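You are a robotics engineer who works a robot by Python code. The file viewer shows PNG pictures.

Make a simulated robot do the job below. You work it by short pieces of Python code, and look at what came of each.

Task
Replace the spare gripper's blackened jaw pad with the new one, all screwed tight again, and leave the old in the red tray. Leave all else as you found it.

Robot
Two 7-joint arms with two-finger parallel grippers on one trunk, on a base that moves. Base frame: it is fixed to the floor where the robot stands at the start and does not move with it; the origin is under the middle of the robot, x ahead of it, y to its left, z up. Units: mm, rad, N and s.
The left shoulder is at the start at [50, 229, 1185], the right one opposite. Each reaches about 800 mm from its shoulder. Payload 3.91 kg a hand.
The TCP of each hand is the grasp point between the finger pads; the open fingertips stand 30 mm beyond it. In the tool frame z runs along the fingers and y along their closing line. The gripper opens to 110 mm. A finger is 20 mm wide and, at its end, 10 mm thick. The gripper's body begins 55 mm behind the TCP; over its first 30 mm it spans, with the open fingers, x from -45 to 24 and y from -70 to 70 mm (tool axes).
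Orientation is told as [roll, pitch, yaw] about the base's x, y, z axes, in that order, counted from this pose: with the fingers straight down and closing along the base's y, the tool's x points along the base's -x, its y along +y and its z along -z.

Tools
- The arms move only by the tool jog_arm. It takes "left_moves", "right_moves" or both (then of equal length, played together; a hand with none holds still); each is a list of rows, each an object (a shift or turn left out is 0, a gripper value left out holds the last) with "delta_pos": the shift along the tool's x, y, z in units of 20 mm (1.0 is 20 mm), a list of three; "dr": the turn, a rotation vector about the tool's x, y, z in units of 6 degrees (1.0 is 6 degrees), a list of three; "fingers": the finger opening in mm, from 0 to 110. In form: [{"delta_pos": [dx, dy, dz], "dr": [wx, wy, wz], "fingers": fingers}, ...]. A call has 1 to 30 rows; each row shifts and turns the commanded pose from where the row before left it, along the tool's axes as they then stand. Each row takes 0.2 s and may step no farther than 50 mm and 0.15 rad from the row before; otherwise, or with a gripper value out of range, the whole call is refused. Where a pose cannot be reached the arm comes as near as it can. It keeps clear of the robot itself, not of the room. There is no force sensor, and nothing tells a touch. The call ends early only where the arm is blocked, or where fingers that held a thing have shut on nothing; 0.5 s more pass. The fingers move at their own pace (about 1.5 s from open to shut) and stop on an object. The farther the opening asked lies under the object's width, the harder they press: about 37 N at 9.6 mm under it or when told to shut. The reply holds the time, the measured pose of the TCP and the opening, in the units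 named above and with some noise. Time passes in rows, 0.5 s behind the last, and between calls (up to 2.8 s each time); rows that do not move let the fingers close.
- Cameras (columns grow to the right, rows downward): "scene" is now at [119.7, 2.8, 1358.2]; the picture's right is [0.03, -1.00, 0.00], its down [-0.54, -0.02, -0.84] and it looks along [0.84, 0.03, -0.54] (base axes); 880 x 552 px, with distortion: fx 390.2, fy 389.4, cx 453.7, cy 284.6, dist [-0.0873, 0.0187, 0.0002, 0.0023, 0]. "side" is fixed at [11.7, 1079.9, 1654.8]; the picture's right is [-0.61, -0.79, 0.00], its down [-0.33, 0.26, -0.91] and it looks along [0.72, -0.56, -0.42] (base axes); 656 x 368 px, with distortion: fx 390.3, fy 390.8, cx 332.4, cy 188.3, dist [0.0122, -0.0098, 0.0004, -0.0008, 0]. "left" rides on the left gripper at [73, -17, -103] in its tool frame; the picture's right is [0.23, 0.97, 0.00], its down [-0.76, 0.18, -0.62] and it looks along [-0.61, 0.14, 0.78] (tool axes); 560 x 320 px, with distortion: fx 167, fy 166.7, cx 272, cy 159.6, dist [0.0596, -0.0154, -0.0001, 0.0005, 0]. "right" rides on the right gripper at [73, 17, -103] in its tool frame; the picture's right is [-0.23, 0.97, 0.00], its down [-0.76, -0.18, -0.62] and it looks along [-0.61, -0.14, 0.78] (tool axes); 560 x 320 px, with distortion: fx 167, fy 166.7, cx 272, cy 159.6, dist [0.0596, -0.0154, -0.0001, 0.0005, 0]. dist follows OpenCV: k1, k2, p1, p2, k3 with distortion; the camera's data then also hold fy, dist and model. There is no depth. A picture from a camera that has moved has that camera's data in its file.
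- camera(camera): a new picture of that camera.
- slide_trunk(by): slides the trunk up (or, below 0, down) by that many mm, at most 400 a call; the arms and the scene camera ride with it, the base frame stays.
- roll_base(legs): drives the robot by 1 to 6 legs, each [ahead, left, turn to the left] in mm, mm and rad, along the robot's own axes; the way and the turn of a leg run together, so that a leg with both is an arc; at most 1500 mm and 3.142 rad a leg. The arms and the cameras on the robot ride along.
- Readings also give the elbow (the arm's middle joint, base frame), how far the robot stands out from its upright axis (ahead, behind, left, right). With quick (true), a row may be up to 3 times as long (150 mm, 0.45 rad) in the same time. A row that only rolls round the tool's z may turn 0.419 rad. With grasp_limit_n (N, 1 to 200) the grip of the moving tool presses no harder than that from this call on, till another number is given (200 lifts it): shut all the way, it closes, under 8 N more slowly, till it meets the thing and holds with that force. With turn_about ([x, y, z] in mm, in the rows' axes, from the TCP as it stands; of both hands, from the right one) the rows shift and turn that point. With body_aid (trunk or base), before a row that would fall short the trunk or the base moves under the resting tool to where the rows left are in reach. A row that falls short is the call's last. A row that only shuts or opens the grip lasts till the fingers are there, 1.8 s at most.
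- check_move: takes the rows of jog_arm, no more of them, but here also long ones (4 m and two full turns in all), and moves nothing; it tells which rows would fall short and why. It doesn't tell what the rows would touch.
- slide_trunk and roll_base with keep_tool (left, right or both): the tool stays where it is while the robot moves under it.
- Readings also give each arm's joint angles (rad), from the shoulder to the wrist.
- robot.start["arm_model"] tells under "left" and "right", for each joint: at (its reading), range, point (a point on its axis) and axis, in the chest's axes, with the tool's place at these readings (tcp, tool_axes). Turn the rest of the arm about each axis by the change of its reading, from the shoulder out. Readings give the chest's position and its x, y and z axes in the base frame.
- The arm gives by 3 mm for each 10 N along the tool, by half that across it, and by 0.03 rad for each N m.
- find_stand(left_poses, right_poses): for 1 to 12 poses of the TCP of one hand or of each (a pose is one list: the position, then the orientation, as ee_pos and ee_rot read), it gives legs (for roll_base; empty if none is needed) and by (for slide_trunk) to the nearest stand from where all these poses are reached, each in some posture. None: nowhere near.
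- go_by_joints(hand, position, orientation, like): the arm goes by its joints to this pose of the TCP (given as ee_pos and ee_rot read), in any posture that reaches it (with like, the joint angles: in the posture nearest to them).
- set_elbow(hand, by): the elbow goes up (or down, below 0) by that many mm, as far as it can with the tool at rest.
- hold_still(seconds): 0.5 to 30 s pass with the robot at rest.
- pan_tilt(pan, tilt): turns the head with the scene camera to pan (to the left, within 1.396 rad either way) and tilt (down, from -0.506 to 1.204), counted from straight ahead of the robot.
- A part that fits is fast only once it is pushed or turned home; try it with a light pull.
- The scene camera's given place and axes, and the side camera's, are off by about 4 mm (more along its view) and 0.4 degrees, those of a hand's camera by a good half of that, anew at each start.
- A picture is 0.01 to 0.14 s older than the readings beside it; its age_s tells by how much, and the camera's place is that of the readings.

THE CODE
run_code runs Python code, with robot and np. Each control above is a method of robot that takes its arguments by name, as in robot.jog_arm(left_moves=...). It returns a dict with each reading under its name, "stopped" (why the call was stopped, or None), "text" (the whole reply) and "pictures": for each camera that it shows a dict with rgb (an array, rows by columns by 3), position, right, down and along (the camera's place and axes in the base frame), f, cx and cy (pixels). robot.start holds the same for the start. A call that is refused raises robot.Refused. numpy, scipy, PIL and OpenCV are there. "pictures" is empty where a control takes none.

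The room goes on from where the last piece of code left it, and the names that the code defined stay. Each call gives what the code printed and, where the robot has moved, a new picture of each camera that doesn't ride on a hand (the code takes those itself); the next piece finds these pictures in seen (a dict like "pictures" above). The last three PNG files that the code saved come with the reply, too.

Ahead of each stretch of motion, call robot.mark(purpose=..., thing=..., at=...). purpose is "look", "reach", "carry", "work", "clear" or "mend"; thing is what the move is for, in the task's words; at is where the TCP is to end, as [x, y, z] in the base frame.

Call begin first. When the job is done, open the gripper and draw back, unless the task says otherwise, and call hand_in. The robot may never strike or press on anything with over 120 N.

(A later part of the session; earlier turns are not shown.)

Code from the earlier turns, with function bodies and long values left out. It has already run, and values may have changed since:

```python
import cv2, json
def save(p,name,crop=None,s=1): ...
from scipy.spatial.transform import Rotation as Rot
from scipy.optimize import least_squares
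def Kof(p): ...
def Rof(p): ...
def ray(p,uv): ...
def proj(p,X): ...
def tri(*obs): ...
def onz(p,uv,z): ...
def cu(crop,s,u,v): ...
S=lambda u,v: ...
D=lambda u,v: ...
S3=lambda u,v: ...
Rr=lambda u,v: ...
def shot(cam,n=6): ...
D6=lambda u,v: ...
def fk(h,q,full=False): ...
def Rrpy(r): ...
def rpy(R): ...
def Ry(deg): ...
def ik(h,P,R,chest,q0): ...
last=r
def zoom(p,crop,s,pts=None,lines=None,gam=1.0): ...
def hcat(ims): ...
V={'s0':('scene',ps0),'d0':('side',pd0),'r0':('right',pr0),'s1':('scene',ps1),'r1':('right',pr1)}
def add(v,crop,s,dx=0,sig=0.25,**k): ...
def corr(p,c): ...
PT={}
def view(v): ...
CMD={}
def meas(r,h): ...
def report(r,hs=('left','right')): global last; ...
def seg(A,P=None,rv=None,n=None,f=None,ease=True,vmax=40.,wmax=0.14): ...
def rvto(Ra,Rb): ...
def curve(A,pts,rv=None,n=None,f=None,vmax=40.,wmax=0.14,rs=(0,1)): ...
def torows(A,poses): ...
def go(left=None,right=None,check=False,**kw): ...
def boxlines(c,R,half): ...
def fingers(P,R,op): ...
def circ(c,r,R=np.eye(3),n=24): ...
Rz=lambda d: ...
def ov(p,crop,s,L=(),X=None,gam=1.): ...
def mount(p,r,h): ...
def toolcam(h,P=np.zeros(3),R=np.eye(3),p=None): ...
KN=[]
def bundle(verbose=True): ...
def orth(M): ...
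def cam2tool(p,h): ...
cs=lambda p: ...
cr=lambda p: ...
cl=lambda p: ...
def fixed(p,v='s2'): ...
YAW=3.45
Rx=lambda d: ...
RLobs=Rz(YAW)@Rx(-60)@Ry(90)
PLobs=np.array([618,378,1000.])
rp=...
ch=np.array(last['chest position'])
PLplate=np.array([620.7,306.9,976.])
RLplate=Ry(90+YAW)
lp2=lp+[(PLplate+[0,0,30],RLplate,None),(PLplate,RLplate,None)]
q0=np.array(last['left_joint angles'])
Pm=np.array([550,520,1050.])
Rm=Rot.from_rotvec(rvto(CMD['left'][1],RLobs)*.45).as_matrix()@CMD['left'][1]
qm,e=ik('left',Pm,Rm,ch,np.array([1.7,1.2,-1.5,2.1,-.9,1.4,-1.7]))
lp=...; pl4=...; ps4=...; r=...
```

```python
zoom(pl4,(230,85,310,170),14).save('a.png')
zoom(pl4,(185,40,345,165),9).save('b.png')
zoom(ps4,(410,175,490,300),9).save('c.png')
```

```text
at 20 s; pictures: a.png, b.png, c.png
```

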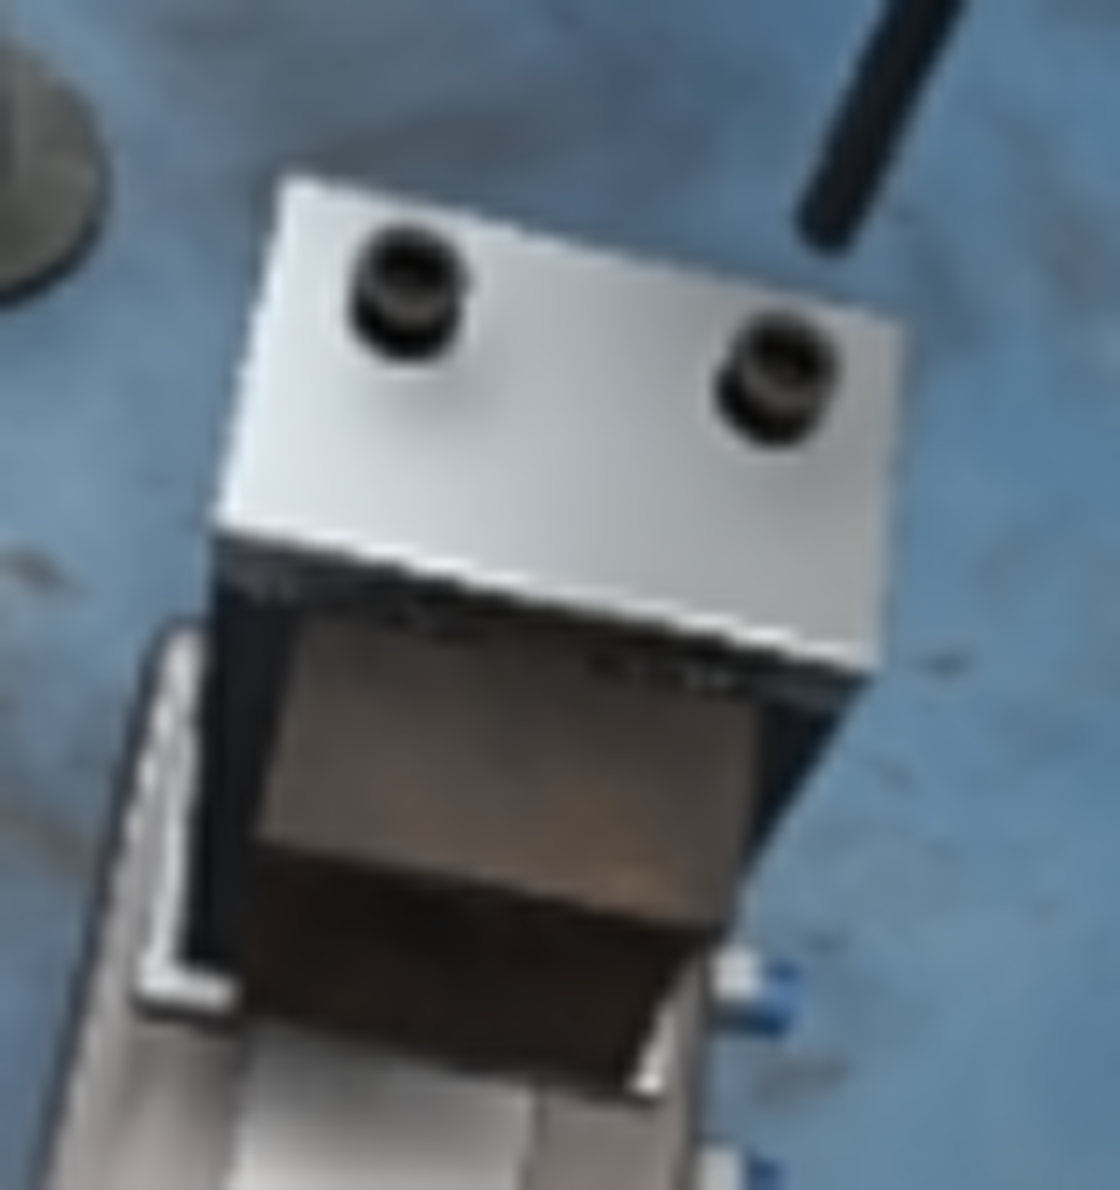

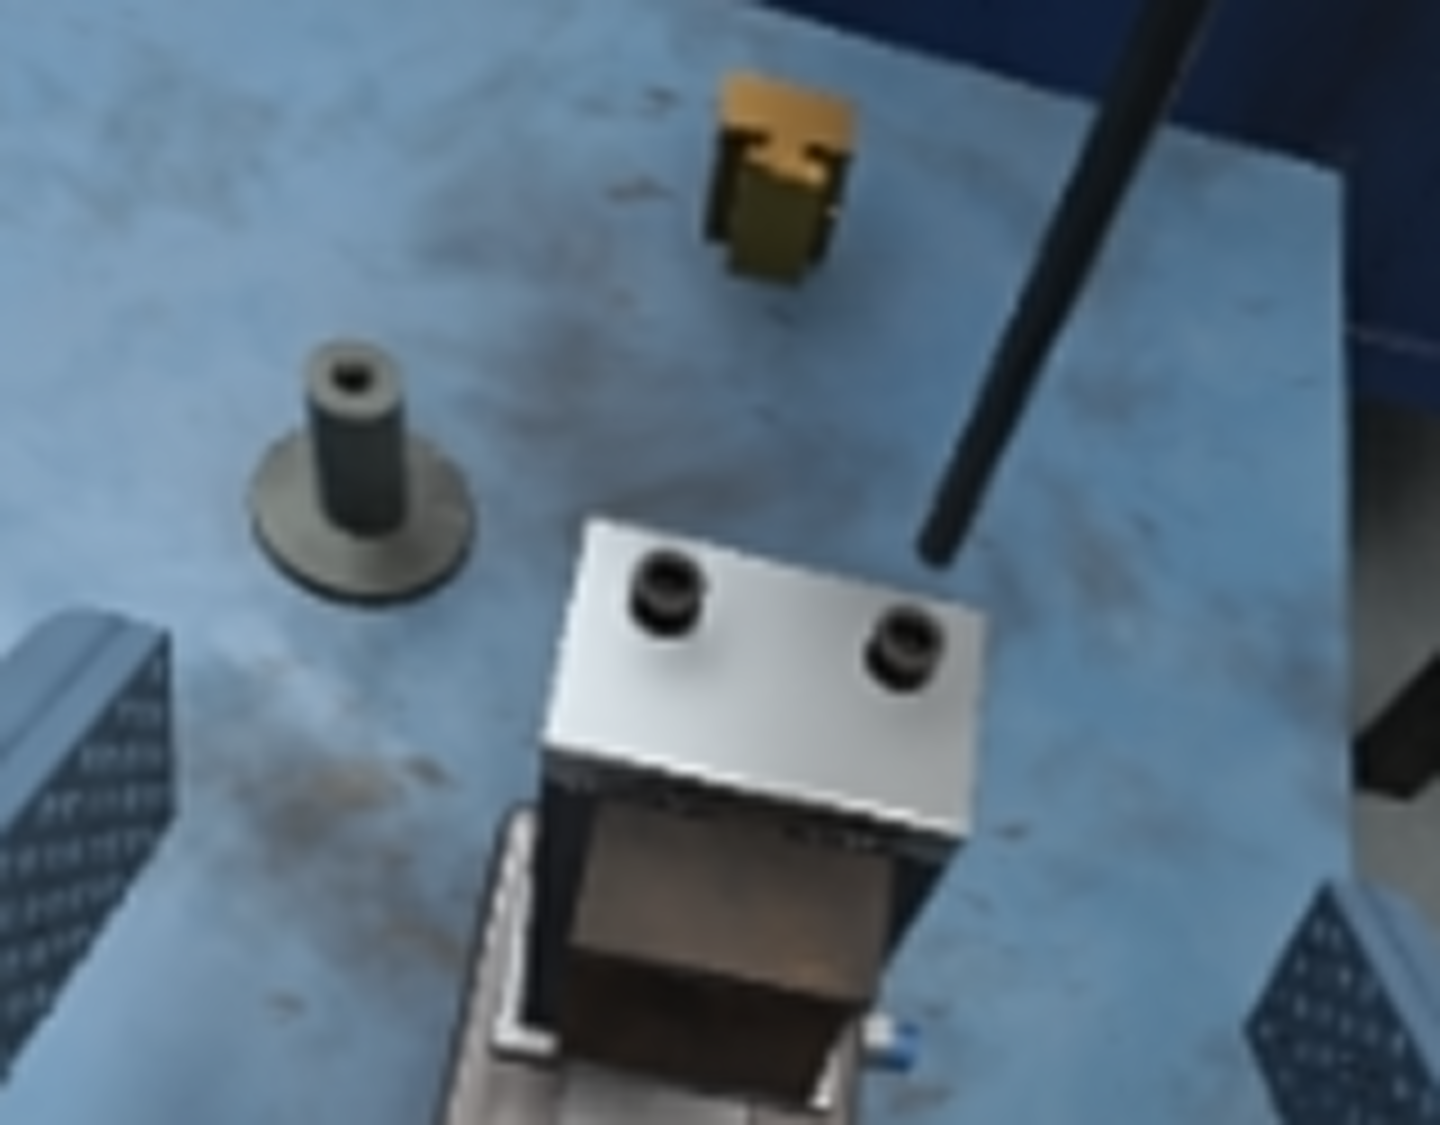

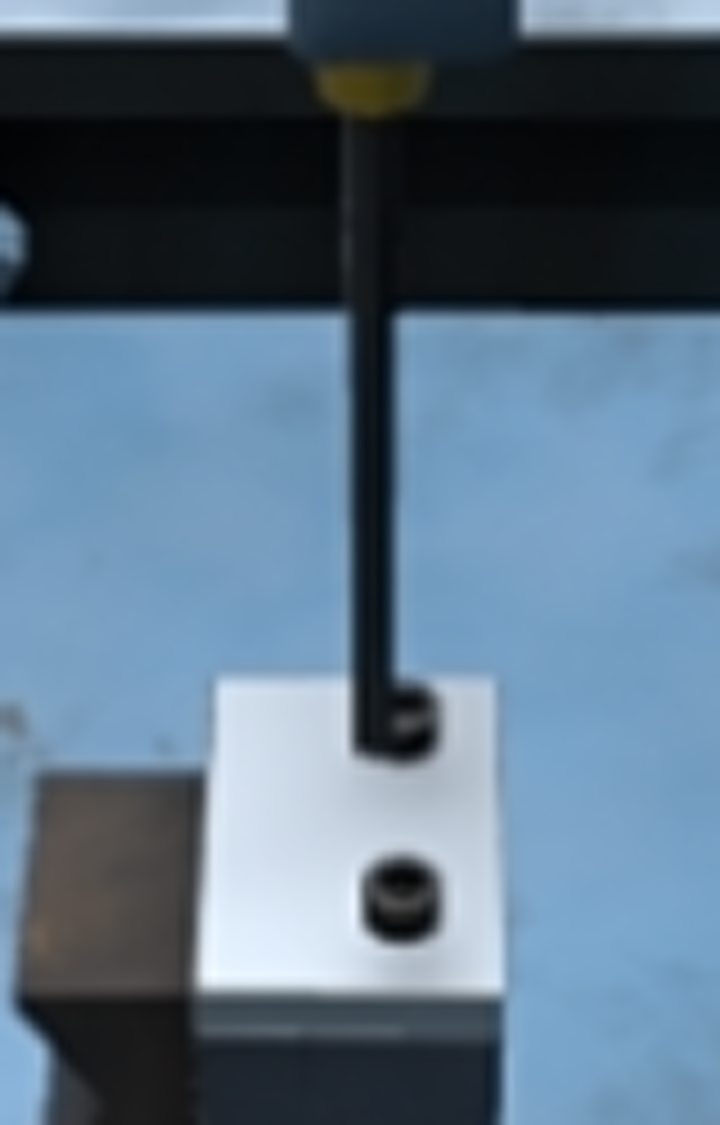

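```python
V['l4']=('left',pl4)
add('l4',(230,85),14,sig=.2,Rn=(776,378),Rf=(407,294),PfR=(283,175),PnR=(906,323),PnL=(876,672),PfL=(216,526))
add('l4',(230,85),14,sig=.4,OfL=(255,836),OnL=(722,934))
add('l4',(185,40),9,hold=(352,378),hbase=(362,510))
add('l4',(185,40),9,sig=.5,NfR=(727,70),NnR=(858,99),NnL=(851,149),NfL=(718,121))
KN.append(('left',toolcam('left'),np.array([10,-55,30.]),np.array(cu((185,40),9,168,630)),.8))
KN.append(('left',toolcam('left'),np.array([-10,-55,30.]),np.array(cu((185,40),9,175,815)),.8))
KN.append(('left',toolcam('left'),np.array([10,55,30.]),np.array(cu((185,40),9,1328,880)),.8))
KN.append(('left',toolcam('left'),np.array([-10,55,30.]),np.array(cu((185,40),9,1243,1028)),.8))
bundle()
from scipy.ndimage import map_coordinates, gaussian_filter
def gray(p): return p['fl'].mean(2)
def shaft_obs(p,X0,d,ss,w=3.0):
    g=gray(p);out=[]
    for s_ in ss:
        X=X0+d*s_;a,b=proj(p,[X,X+d]);t=(b-a)/np.linalg.norm(b-a);n=np.array([-t[1],t[0]])
        e=np.cross(d,X-p['position']);e/=np.linalg.norm(e);sc=abs((proj(p,X+e)[0]-a)@n)
        hw=2.3*sc+w;u=np.arange(-hw,hw,.05);pp=a+u[:,None]*n
        pr_=map_coordinates(g,[pp[:,1],pp[:,0]],order=3,mode='nearest');gr=np.gradient(pr_,u)
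        i,j=gr.argmin(),gr.argmax()
        if -gr[i]<25 or gr[j]<25 or not(3.2<(u[j]-u[i])/sc<6.2): continue
        def cen(k,sg):
            m=abs(u-u[k])<1.2;ww=np.clip(sg*gr[m],0,None);return (u[m]*ww).sum()/ww.sum()
        u0,u1=cen(i,-1),cen(j,1);out.append((a+n*(u0+u1)/2,(u1-u0)/sc))
    return out
def fit_shaft(pics,tip,d=np.array([0,0,1.]),smin=5,smax=75):
    x=np.r_[tip[:2],d[:2]];z=tip[2]
    for it in range(3):
        O=[(p,shaft_obs(p,np.r_[x[:2],z],np.r_[x[2:],1],np.arange(smin,smax,1.),w=5 if it==0 else 2.)) for p in pics]
        rays=[ray(p,o[0]) for p,ob in O for o in ob]
        oo=np.array([r_[0] for r_ in rays]);dd=np.array([r_[1] for r_ in rays])
        def f(x):
            n=np.cross(dd,np.r_[x[2:],1]);n/=np.linalg.norm(n,axis=1)[:,None];return ((np.r_[x[:2],z]-oo)*n).sum(1)
        s=least_squares(f,x,loss='cauchy',f_scale=.1);x=s.x
    return x,[(len(ob),round(float(np.median([o[1] for o in ob])),2)) for p,ob in O],round(float(np.std(s.fun)),3)
S4=fixed(ps4);L4=view('l4')
tip,res=tri((S4,cu((410,175),9,373,744)),(L4,cu((230,85),14,827,231)));print(tip,res)
print(fit_shaft([S4,L4],tip))
```

```text
rms 0.5565368036320777
scene [ 3.034 -3.731  8.086] [-3.395 -3.227 -2.714]
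side [2.098 0.194 2.208] [0.433 4.753 1.077]
left [ 2.442 -1.417  2.098] [-1.251  0.473 -1.651]
right [-2.329  0.774  3.182] [-0.08   1.266 -1.142]
s0 [-0.112 -0.044  0.048] [-0.131  0.347 -0.015]
d0 [0.058 0.005 0.022] [0.039 0.428 0.097]
r0 [-0.018  0.073 -0.205] [-0.033  0.763 -0.49 ]
s1 [0.233 0.19  0.018] [-0.236  0.134 -0.302]
r1 [ 0.173 -0.407  0.163] [1.022 0.187 0.408]
s2 [ 0.117 -0.13  -0.016] [-0.491 -0.006  0.335]
r2 [-0.042  0.596  0.188] [-1.27  -0.232 -0.111]
l4 [-0.468  0.501 -0.295] [-1.013 -0.827 -0.581]
Lf [626.7 458.2 955.6] [0.6 0.7 0.8]
Ln [594.8 456.4 955.6] [0.6 0.7 0.8]
NfL [660.6   5.6 799.2] [0.9 0.8 1.1]
NfR [663.3 -15.6 799.2] [0.9 0.8 1.1]
NnL [620.1   0.6 799.2] [0.8 0.8 1.1]
NnR [623.3 -21.  799.2] [0.8 0.8 1.1]
OfL [637.3 347.  943.2] [0.6 0.5 0.8]
OnL [597.6 344.5 943. ] [0.5 0.5 0.8]
PfL [646.1 325.  952.3] [0.5 0.5 0.7]
PfR [648.5 289.7 952.3] [0.5 0.5 0.7]
PnL [590.6 321.9 952.1] [0.5 0.5 0.7]
PnR [592.8 286.3 952.2] [0.5 0.5 0.7]
Rf [635.7 300.7 955.6] [0.5 0.5 0.7]
Rn [603.9 298.8 955.6] [0.5 0.5 0.7]
bolt [557.7 375.6 772.6] [0.7 0.8 1.1]
cone [728.  145.9 847.2] [1.2 0.6 1.3]
hbase [728.8 145.5 762.9] [0.7 0.6 1.2]
hold [728.2 145.6 809.5] [0.8 0.6 1.1]
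key [729.  145.2 878.5] [0.7 0.6 1. ]
[605.685 302.287 977.524] [array([-0.,  0.]), array([-0., -0.])]
(array([606.025, 302.32 ,  -0.011,  -0.004]), [(51, 4.49), (49, 4.87)], 0.047)
at 20 s; pictures: none, as the robot has not moved
```

```python
REF={'scene':(S4,(300,310,490,385)),'left':(L4,(236,134,292,186))}
def reg(p,cam):
    ref,b=REF[cam];a=gray(ref)[b[1]:b[3],b[0]:b[2]].astype(np.float32);c=gray(p)[b[1]:b[3],b[0]:b[2]].astype(np.float32)
    W=np.eye(2,3,dtype=np.float32)
    try: cc,W=cv2.findTransformECC(a,c,W,cv2.MOTION_TRANSLATION,(3,100,1e-6),None,3)
    except Exception as e: print('reg failed');cc=0
    q=dict(ref);q['rgb']=p['rgb'];q['fl']=p['fl'];q['cx']=ref['cx']+float(W[0,2]);q['cy']=ref['cy']+float(W[1,2]);q['shift']=(W[:,2].round(2),round(cc,3));return q
def look(n=6):
    global S,Lf_
    S=reg(shot('scene',n),'scene');Lf_=reg(shot('left',n),'left');print('shift',S['shift'],Lf_['shift']);return S,Lf_
def pair(name='a.png',L=(),gam=.6,cs_=(432,236,478,296),cl_=(246,84,304,132)):
    hcat([ov(S,cs_,16,L,gam=gam),ov(Lf_,cl_,20,L,gam=gam)]).save(name)
print('near finger',onz(S4,cu((410,175),9,403,58),1074.1))
TOP=958.5;SN=np.array([603.9,298.8]);SF=np.array([635.7,300.7]);SN=PT['Rn'][:2].copy();SF=PT['Rf'][:2].copy()
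tip=np.array([606.025,302.32,977.4]);off=tip-CMD['right'][0]
tgt=np.r_[SN,TOP+2]-off
robot.mark(purpose='reach',thing='near screw of the blackened jaw pad',at=list(tgt))
r=go(right=seg(CMD['right'],tgt,n=3))
look();x,_,_=f_=fit_shaft([S,Lf_],CMD['right'][0]+off,smin=8);print(f_,x[:2]-SN)
pair(L=[circ(np.r_[SN,TOP],5),circ(np.r_[SF,TOP],5),circ(np.r_[SF,952.3],5),circ(np.r_[x[:2],TOP+2],2.5)])
```

```text
near finger [ 588.96   297.967 1074.1  ]
t=20.9 right cmd [ 602.17  294.17 1088.1 ] yaw 98.0 err [ 1.5 -1.1 -0.1] [0. 0. 3.] open 16.0 q [ 2.22   0.175 -1.785  1.466 -0.93   1.566  2.658] chest z 1085.5
shift (array([-0.05, -0.  ], dtype=float32), 1.0) (array([ 0.01, -0.02], dtype=float32), 1.0)
(array([604.46 , 296.821,  -0.009,  -0.005]), [(60, 4.48), (59, 4.89)], 0.053) [ 0.56  -1.967]
at 21 s; pictures: scene, side, a.png
```

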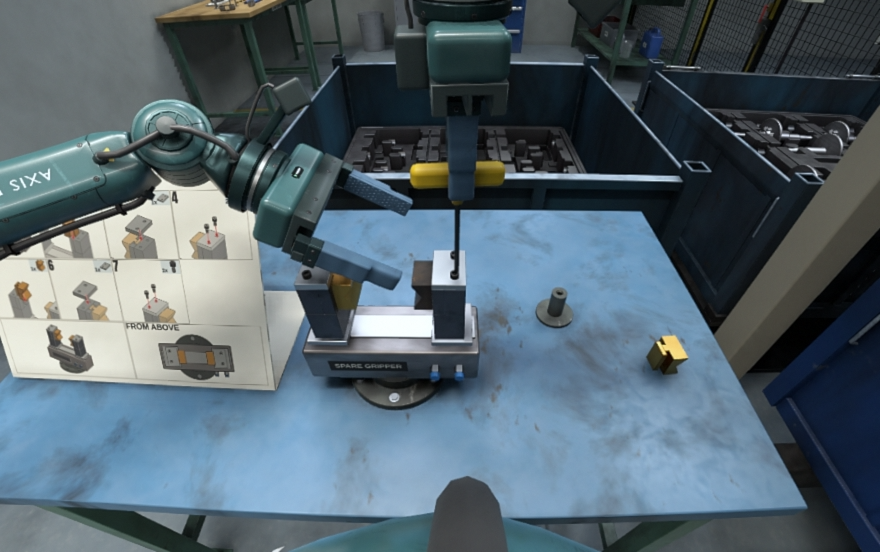

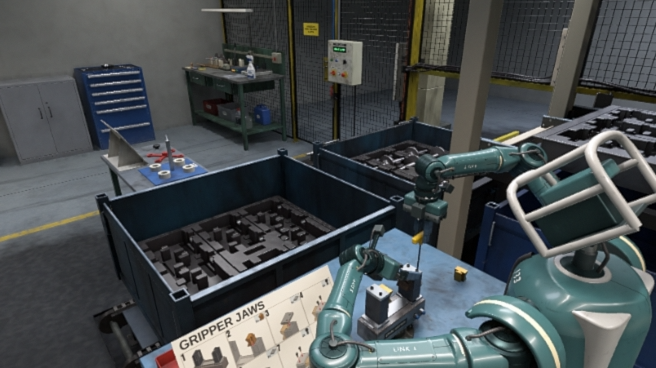

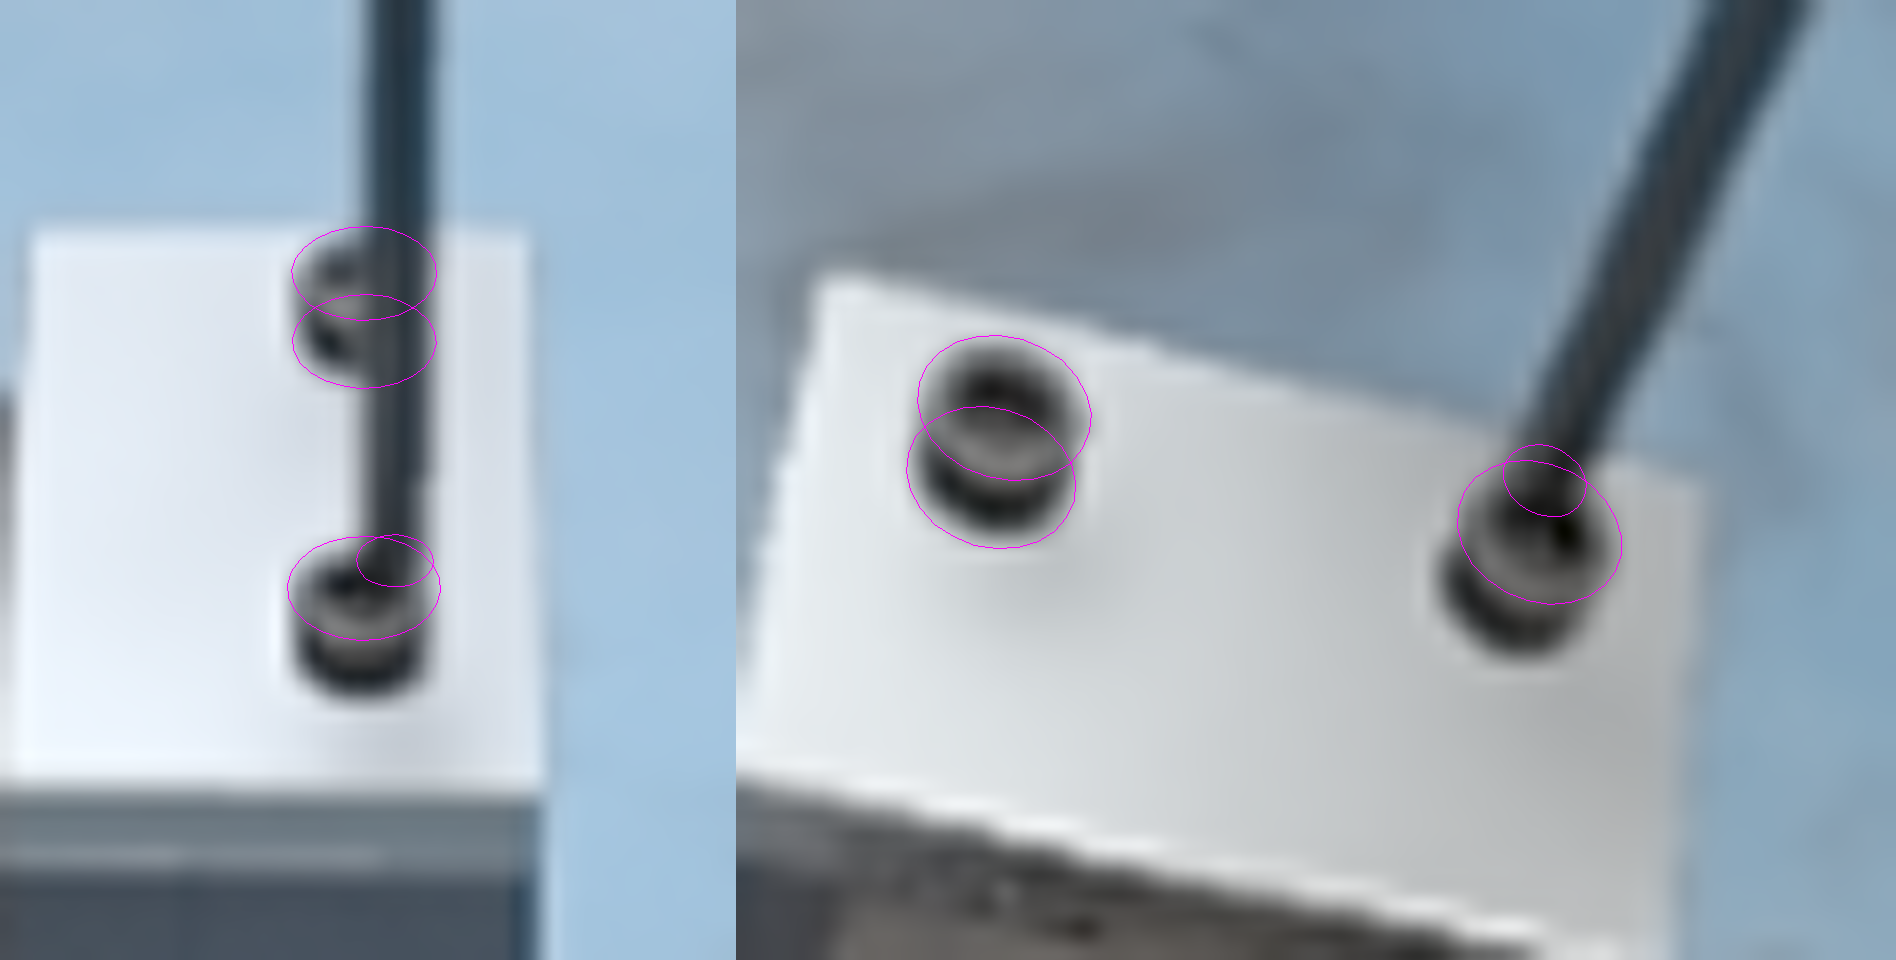

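```python
def tipnow(S_,zt=None,pr=True):
    zt=CMD['right'][0][2]+off[2] if zt is None else zt
    x,a,b=fit_shaft([S,Lf_],np.r_[S_,zt],smin=10)
    if pr: print('tip-screw',(x[:2]-S_).round(2),'tilt',(x[2:]*1000).round(0),'tip-cmd',(x[:2]-CMD['right'][0][:2]).round(2),a,b)
    return x
r=go(right=seg(CMD['right'],CMD['right'][0]+[-.5,1.6,-.7],n=1))
look();x=tipnow(SN)
print(cam2tool(shot('right',1),'right')[0]-CMD['right'][0])
pair()
```

```text
t=21.4 right cmd [ 601.67  295.77 1087.4 ] yaw 98.0 err [ 0.4  0.2 -0.1] [ 0. -2.  3.] open 16.0 q [ 2.22   0.171 -1.785  1.471 -0.93   1.562  2.663] chest z 1085.5
shift (array([-0.  ,  0.01], dtype=float32), 1.0) (array([ 0.05, -0.04], dtype=float32), 0.999)
tip-screw [-0.7  -0.64] tilt [-9. -5.] tip-cmd [1.52 2.38] [(55, 4.64), (59, 4.84)] 0.059
[-0.198 -0.77  -0.814]
at 21 s; pictures: scene, side, a.png
```

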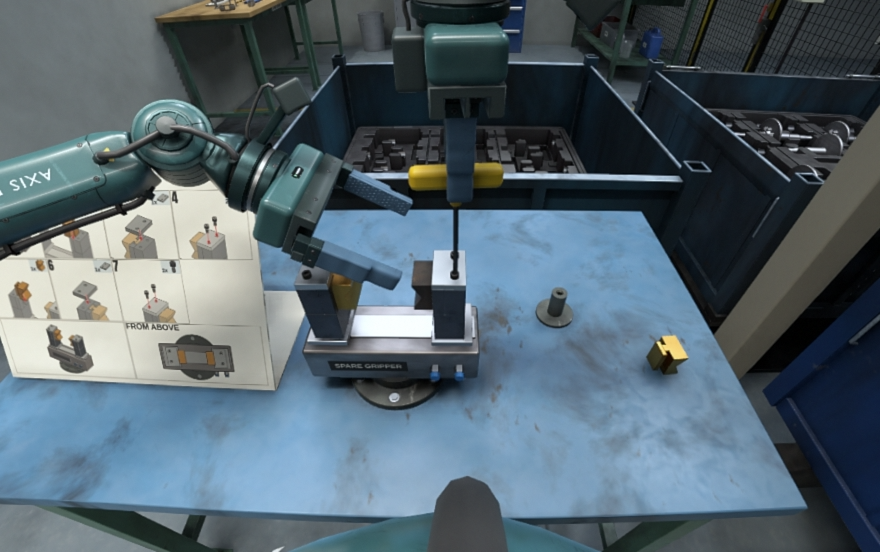

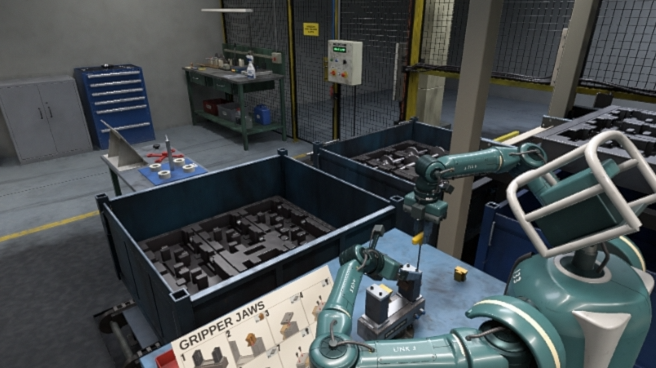

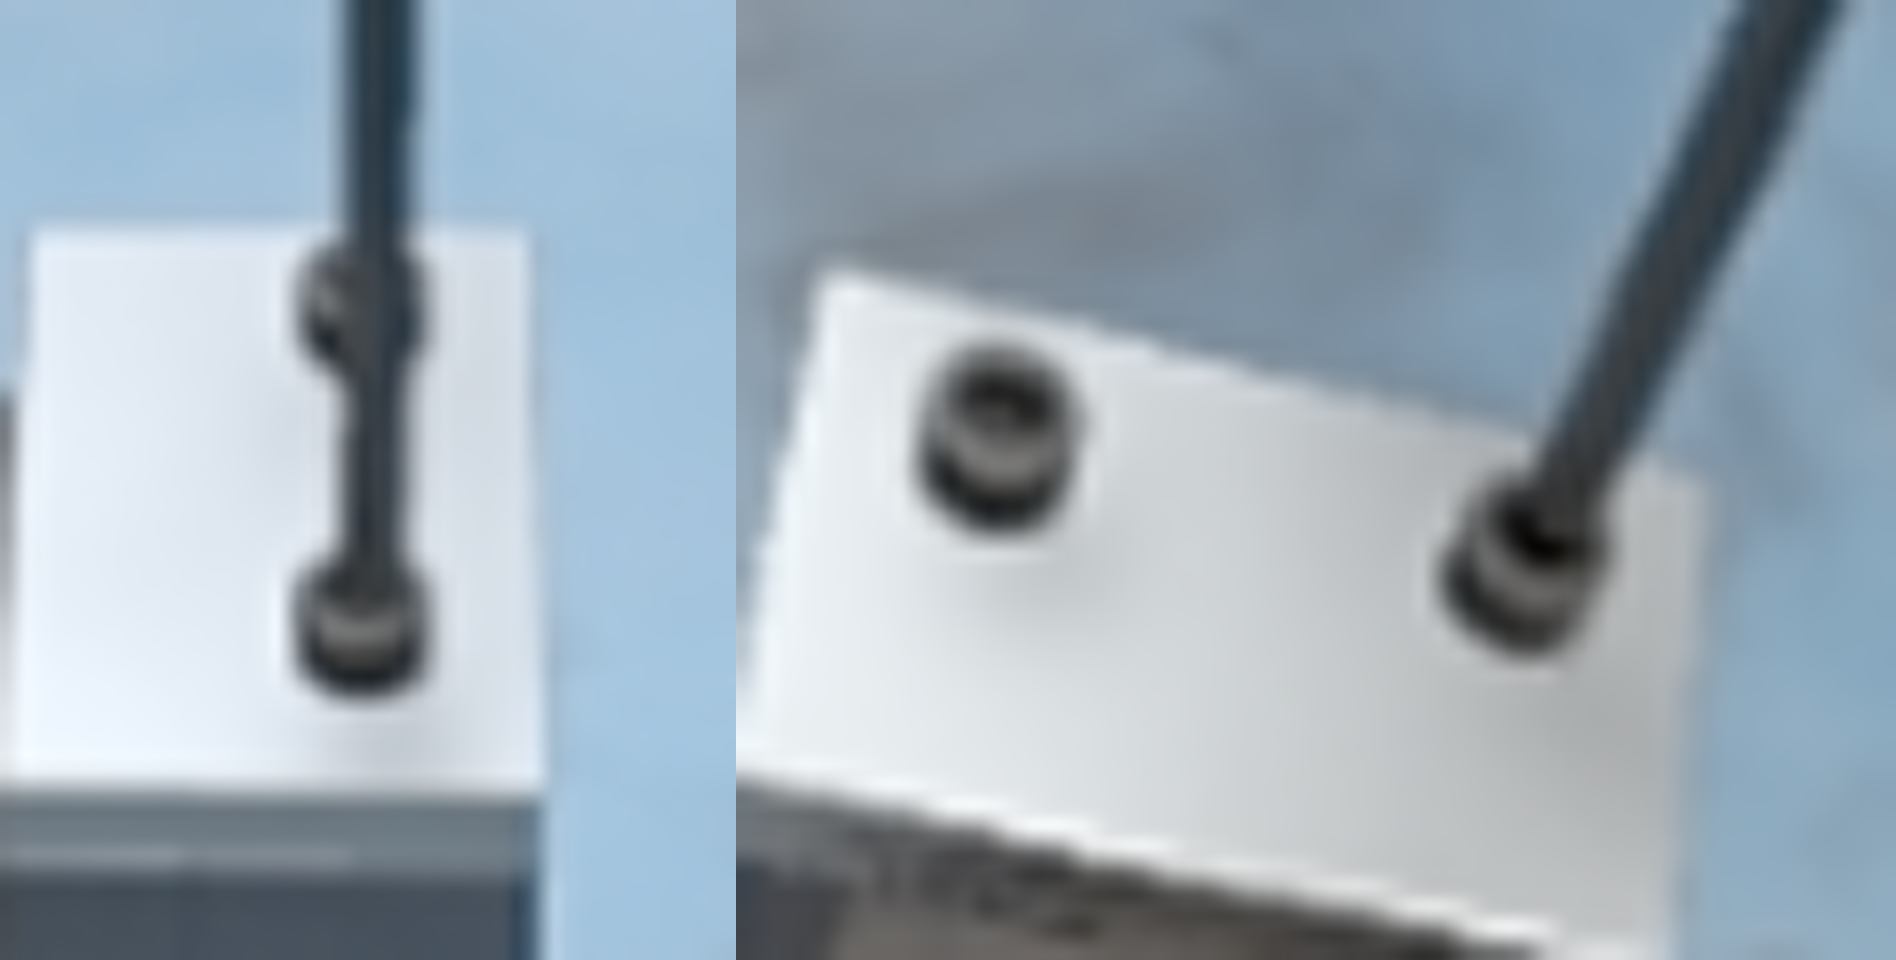

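```python
def collar(p,x,zt):
    ss=np.arange(60,100,.05);d=np.r_[x[2:],1];uv=proj(p,np.r_[x[:2],zt]+ss[:,None]*d)
    t=uv[-1]-uv[0];t/=np.linalg.norm(t);n=np.array([-t[1],t[0]])
    y=p['fl'][...,0]-p['fl'][...,2]
    v=np.mean([map_coordinates(y,[(uv+k*n)[:,1],(uv+k*n)[:,0]],order=1,mode='nearest') for k in(-1,-.5,0,.5,1)],0)
    b=np.median(v[:100]);i=np.argmax(v>b+20);top=np.max(v[i:i+80]);j=np.argmax(v>(b+top)/2);return zt+ss[j]
x4=fit_shaft([S4,L4],tip)[0]
CO=np.array([collar(p,x4,977.4)-977.4 for p in(S4,L4)]);print(CO)
def tipnow(S_,zt=None,pr=True):
    zt=CMD['right'][0][2]+off[2] if zt is None else zt
    x,a,b=fit_shaft([S,Lf_],np.r_[S_,zt],smin=12)
    z=np.array([collar(p,x,zt) for p in(S,Lf_)])-CO
    T=np.r_[x[:2],z.mean()]
    if pr: print('tip-screw',(x[:2]-S_).round(2),'z-TOP',(z-TOP).round(2),'tilt',(x[2:]*1000).round(0),'tip-cmd',(T-CMD['right'][0]).round(2),a,b)
    return T
T=tipnow(SN)
r=go(right=seg(CMD['right'],CMD['right'][0]+[.65,.6,0],n=1))
look();T=tipnow(SN)
```

```text
[81.   82.25]
tip-screw [-0.7  -0.66] z-TOP [0.8 0.8] tilt [-9. -5.] tip-cmd [   1.53    2.36 -128.1 ] [(53, 4.64), (57, 4.85)] 0.06
t=21.8 right cmd [ 602.32  296.37 1087.4 ] yaw 98.0 err [1.5 0.1 0.5] [0. 0. 2.] open 16.0 q [ 2.218  0.166 -1.784  1.461 -0.929  1.566  2.66 ] chest z 1085.5
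shift (array([-0.09, -0.02], dtype=float32), 1.0) (array([0.02, 0.  ], dtype=float32), 1.0)
tip-screw [0.37 0.38] z-TOP [1.55 1.3 ] tilt [-12.  -6.] tip-cmd [   1.95    2.8  -127.48] [(54, 4.73), (58, 4.85)] 0.048
at 22 s; pictures: scene, side
```

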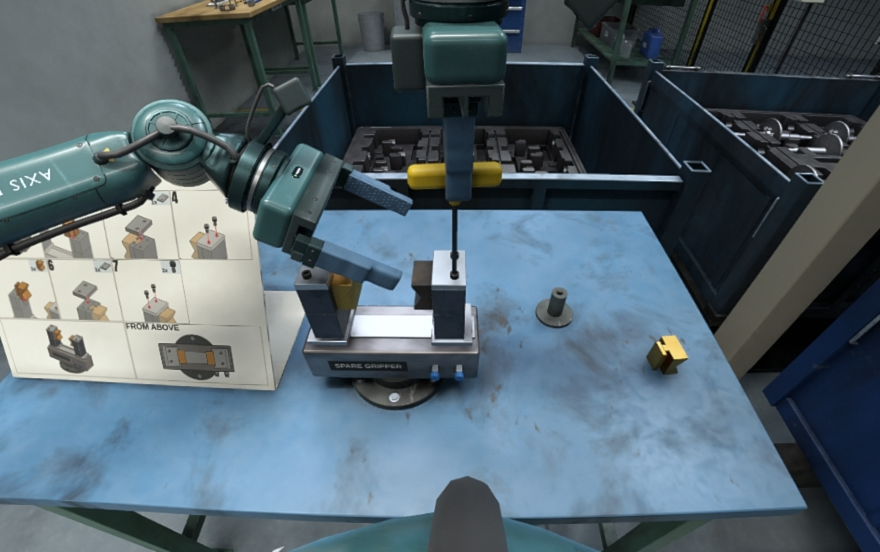

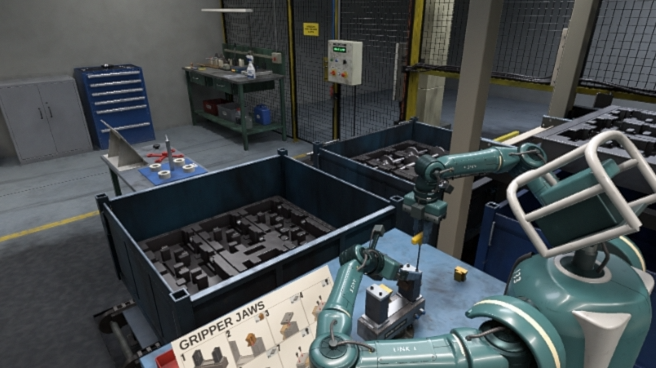

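```python
tgt=CMD['right'][0]+[-.3,-.2,-4.8]
robot.mark(purpose='work',thing='near screw: seat the key',at=list(tgt))
r=go(right=seg(CMD['right'],tgt,n=3,ease=False))
look();T=tipnow(SN);pair()
```

```text
t=22.8 right cmd [ 602.02  296.17 1082.6 ] yaw 98.0 err [1.2 0.7 0.5] [ 2. -2.  2.] open 16.0 q [ 2.211  0.173 -1.789  1.475 -0.935  1.552  2.665] chest z 1085.5
shift (array([ 0.01, -0.03], dtype=float32), 1.0) (array([ 0.01, -0.06], dtype=float32), 1.0)
tip-screw [0.38 0.07] z-TOP [-3.2 -3.8] tilt [-12.  -9.] tip-cmd [   2.26    2.69 -127.6 ] [(53, 4.47), (62, 4.86)] 0.049
at 23 s; pictures: scene, side, a.png
```

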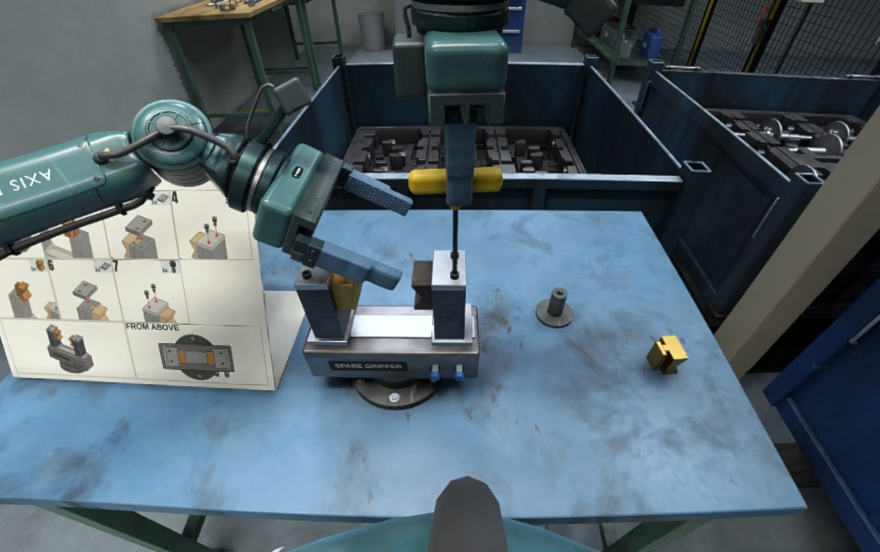

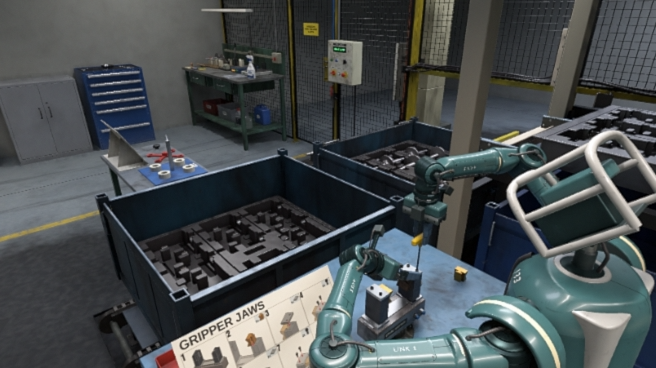

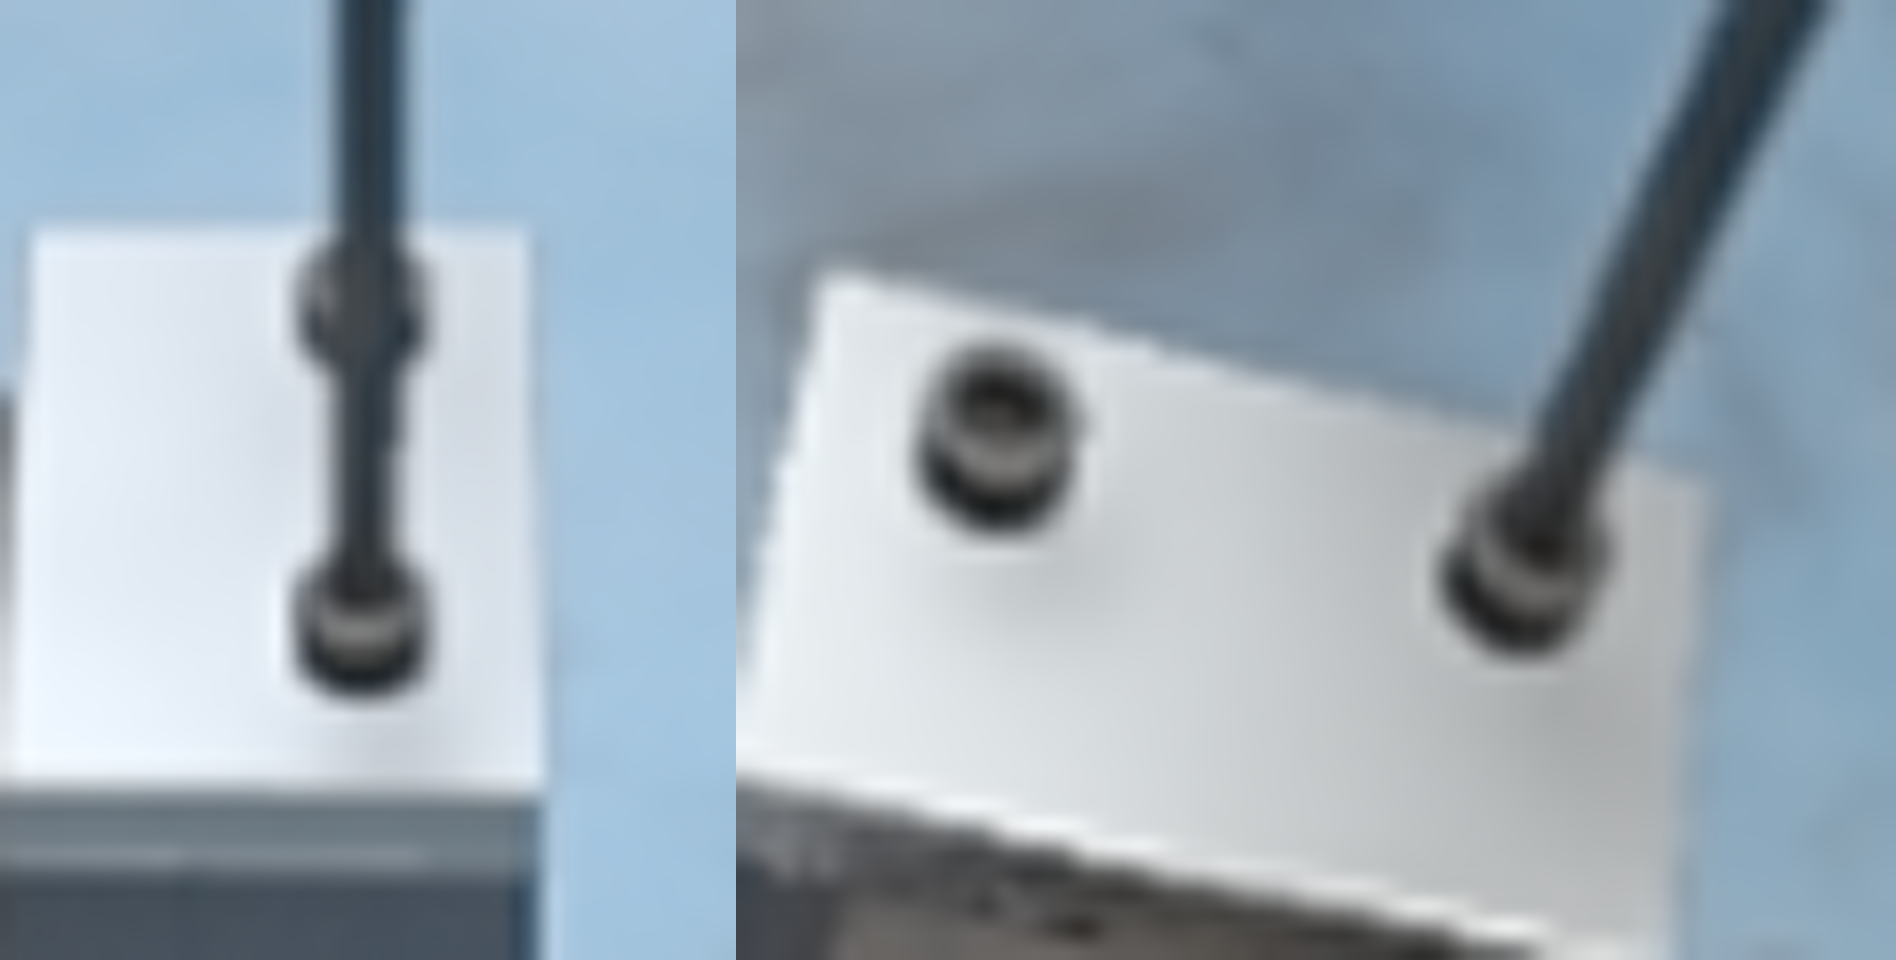

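```python
ECC=CMD['right'][1].T@np.array([.9,2.1,0]);print(ECC)
YW=-262.
def turn(deg,dz=0,step=23.5,check=False,ease=True):
    global YW
    n=int(np.ceil(abs(deg)/step))+(1 if ease else 0);w=np.ones(n)
    if ease and n>2:w[0]=w[-1]=.5
    w/=w.sum()
    rows=[{'dr':[0,0,float(-deg*a/6)],'delta_pos':[0,0,float(-dz*a/20)]} for a in w]
    ta=[float(ECC[0]),float(ECC[1]),0.]
    if check: print(robot.check_move(right_moves=rows,turn_about=ta)['text']);return
    r=robot.jog_arm(right_moves=rows,turn_about=ta)
    P,R=CMD['right'];R2=Rz(deg)@R;CMD['right']=(P+R@ta-R2@ta+[0,0,dz],R2);YW+=deg
    report(r,['right']);return r
robot.mark(purpose='work',thing='near screw: unscrew',at=list(CMD['right'][0]))
r=turn(48,dz=-1.0,step=8)
look();T=tipnow(SN);pair()
```

```text
[-1.954 -1.184  0.   ]
t=24.5 right cmd [ 603.88  296.19 1081.6 ] yaw 146.0 err [ 1.8 -0.7  1.1] [ 2. -2. -0.] open 16.0 q [ 2.11   0.187 -1.66   1.468 -1.045  1.637  1.878] chest z 1085.5
shift (array([ 0.03, -0.04], dtype=float32), 0.999) (array([-0.12, -0.02], dtype=float32), 0.998)
tip-screw [0.39 0.23] z-TOP [-3.2  -3.75] tilt [ -4. -15.] tip-cmd [   0.41    2.82 -126.58] [(54, 4.65), (63, 5.14)] 0.064
at 25 s; pictures: scene, side, a.png
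```

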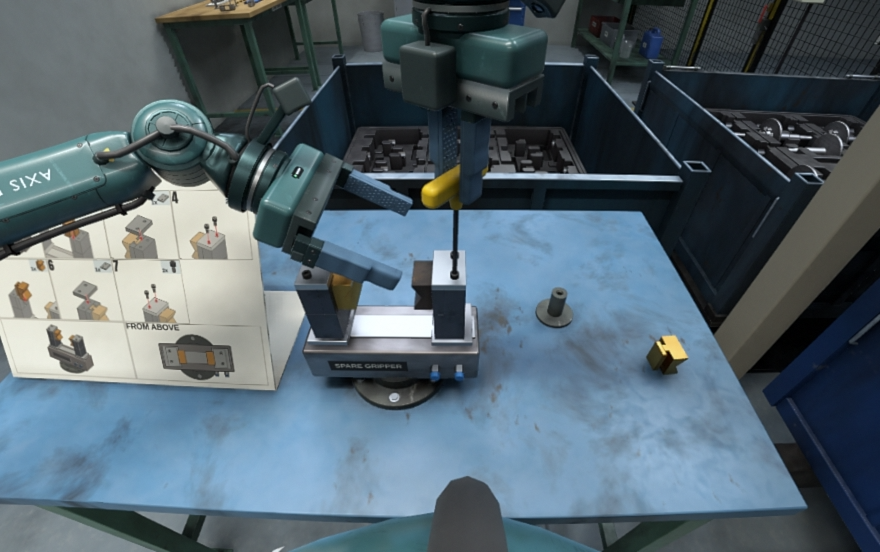

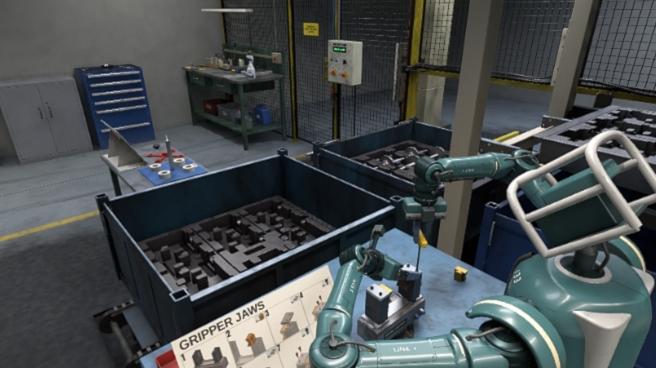

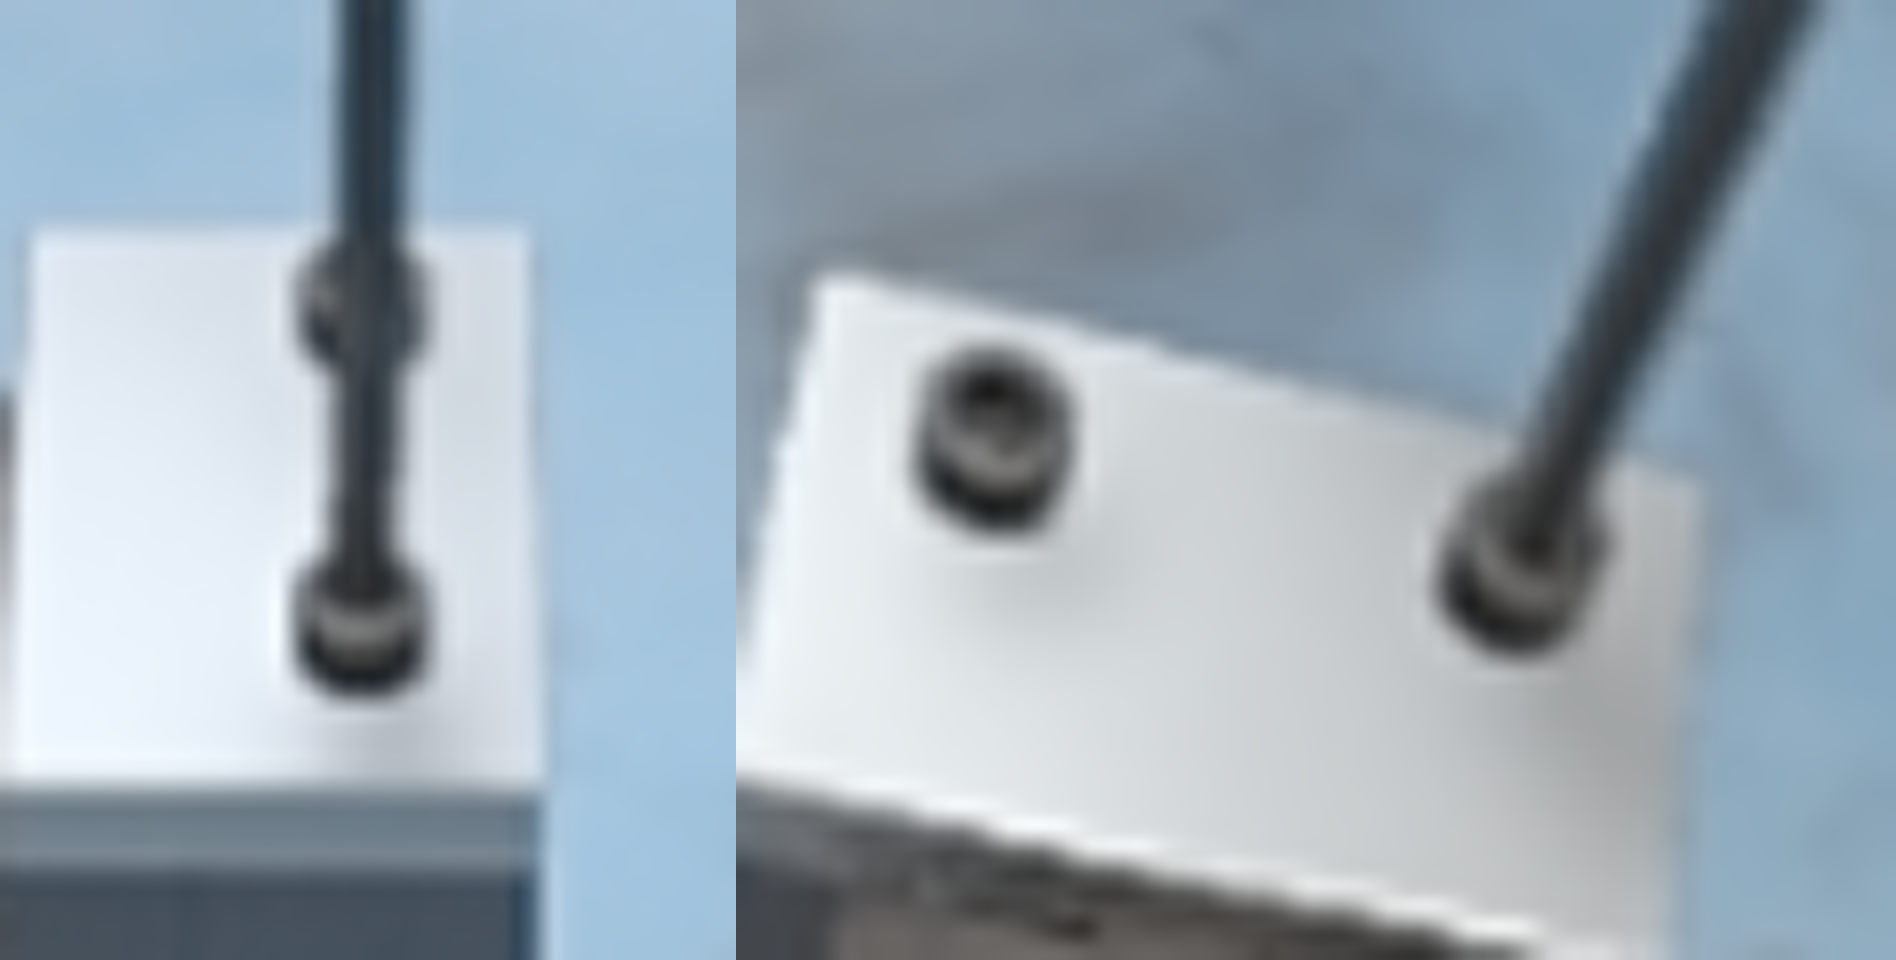

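```python
turn(270,dz=.4,check=True)
r=turn(270,dz=.4)
print([l for l in r['text'].split('\n') if 'allow' in l])
look();T=tipnow(SN);pair()
```

```text
every row is in reach
t=27.6 right cmd [ 600.85  297.31 1082.  ] yaw 56.0 err [-0.6 -0.3  1.6] [-2. -8.  6.] open 16.0 q [ 1.915  0.175 -1.396  1.484 -1.251  1.824 -2.737] chest z 1085.4
["right joints allow a turn about the tool's z of: [6.283, -0.175]"]
shift (array([-0.07, -0.06], dtype=float32), 0.998) (array([-0.06,  0.05], dtype=float32), 0.998)
tip-screw [0.09 0.09] z-TOP [-2.7  -3.45] tilt [-20.   0.] tip-cmd [   3.14    1.57 -126.58] [(54, 5.15), (63, 4.88)] 0.065
at 28 s; pictures: scene, side, a.png
```

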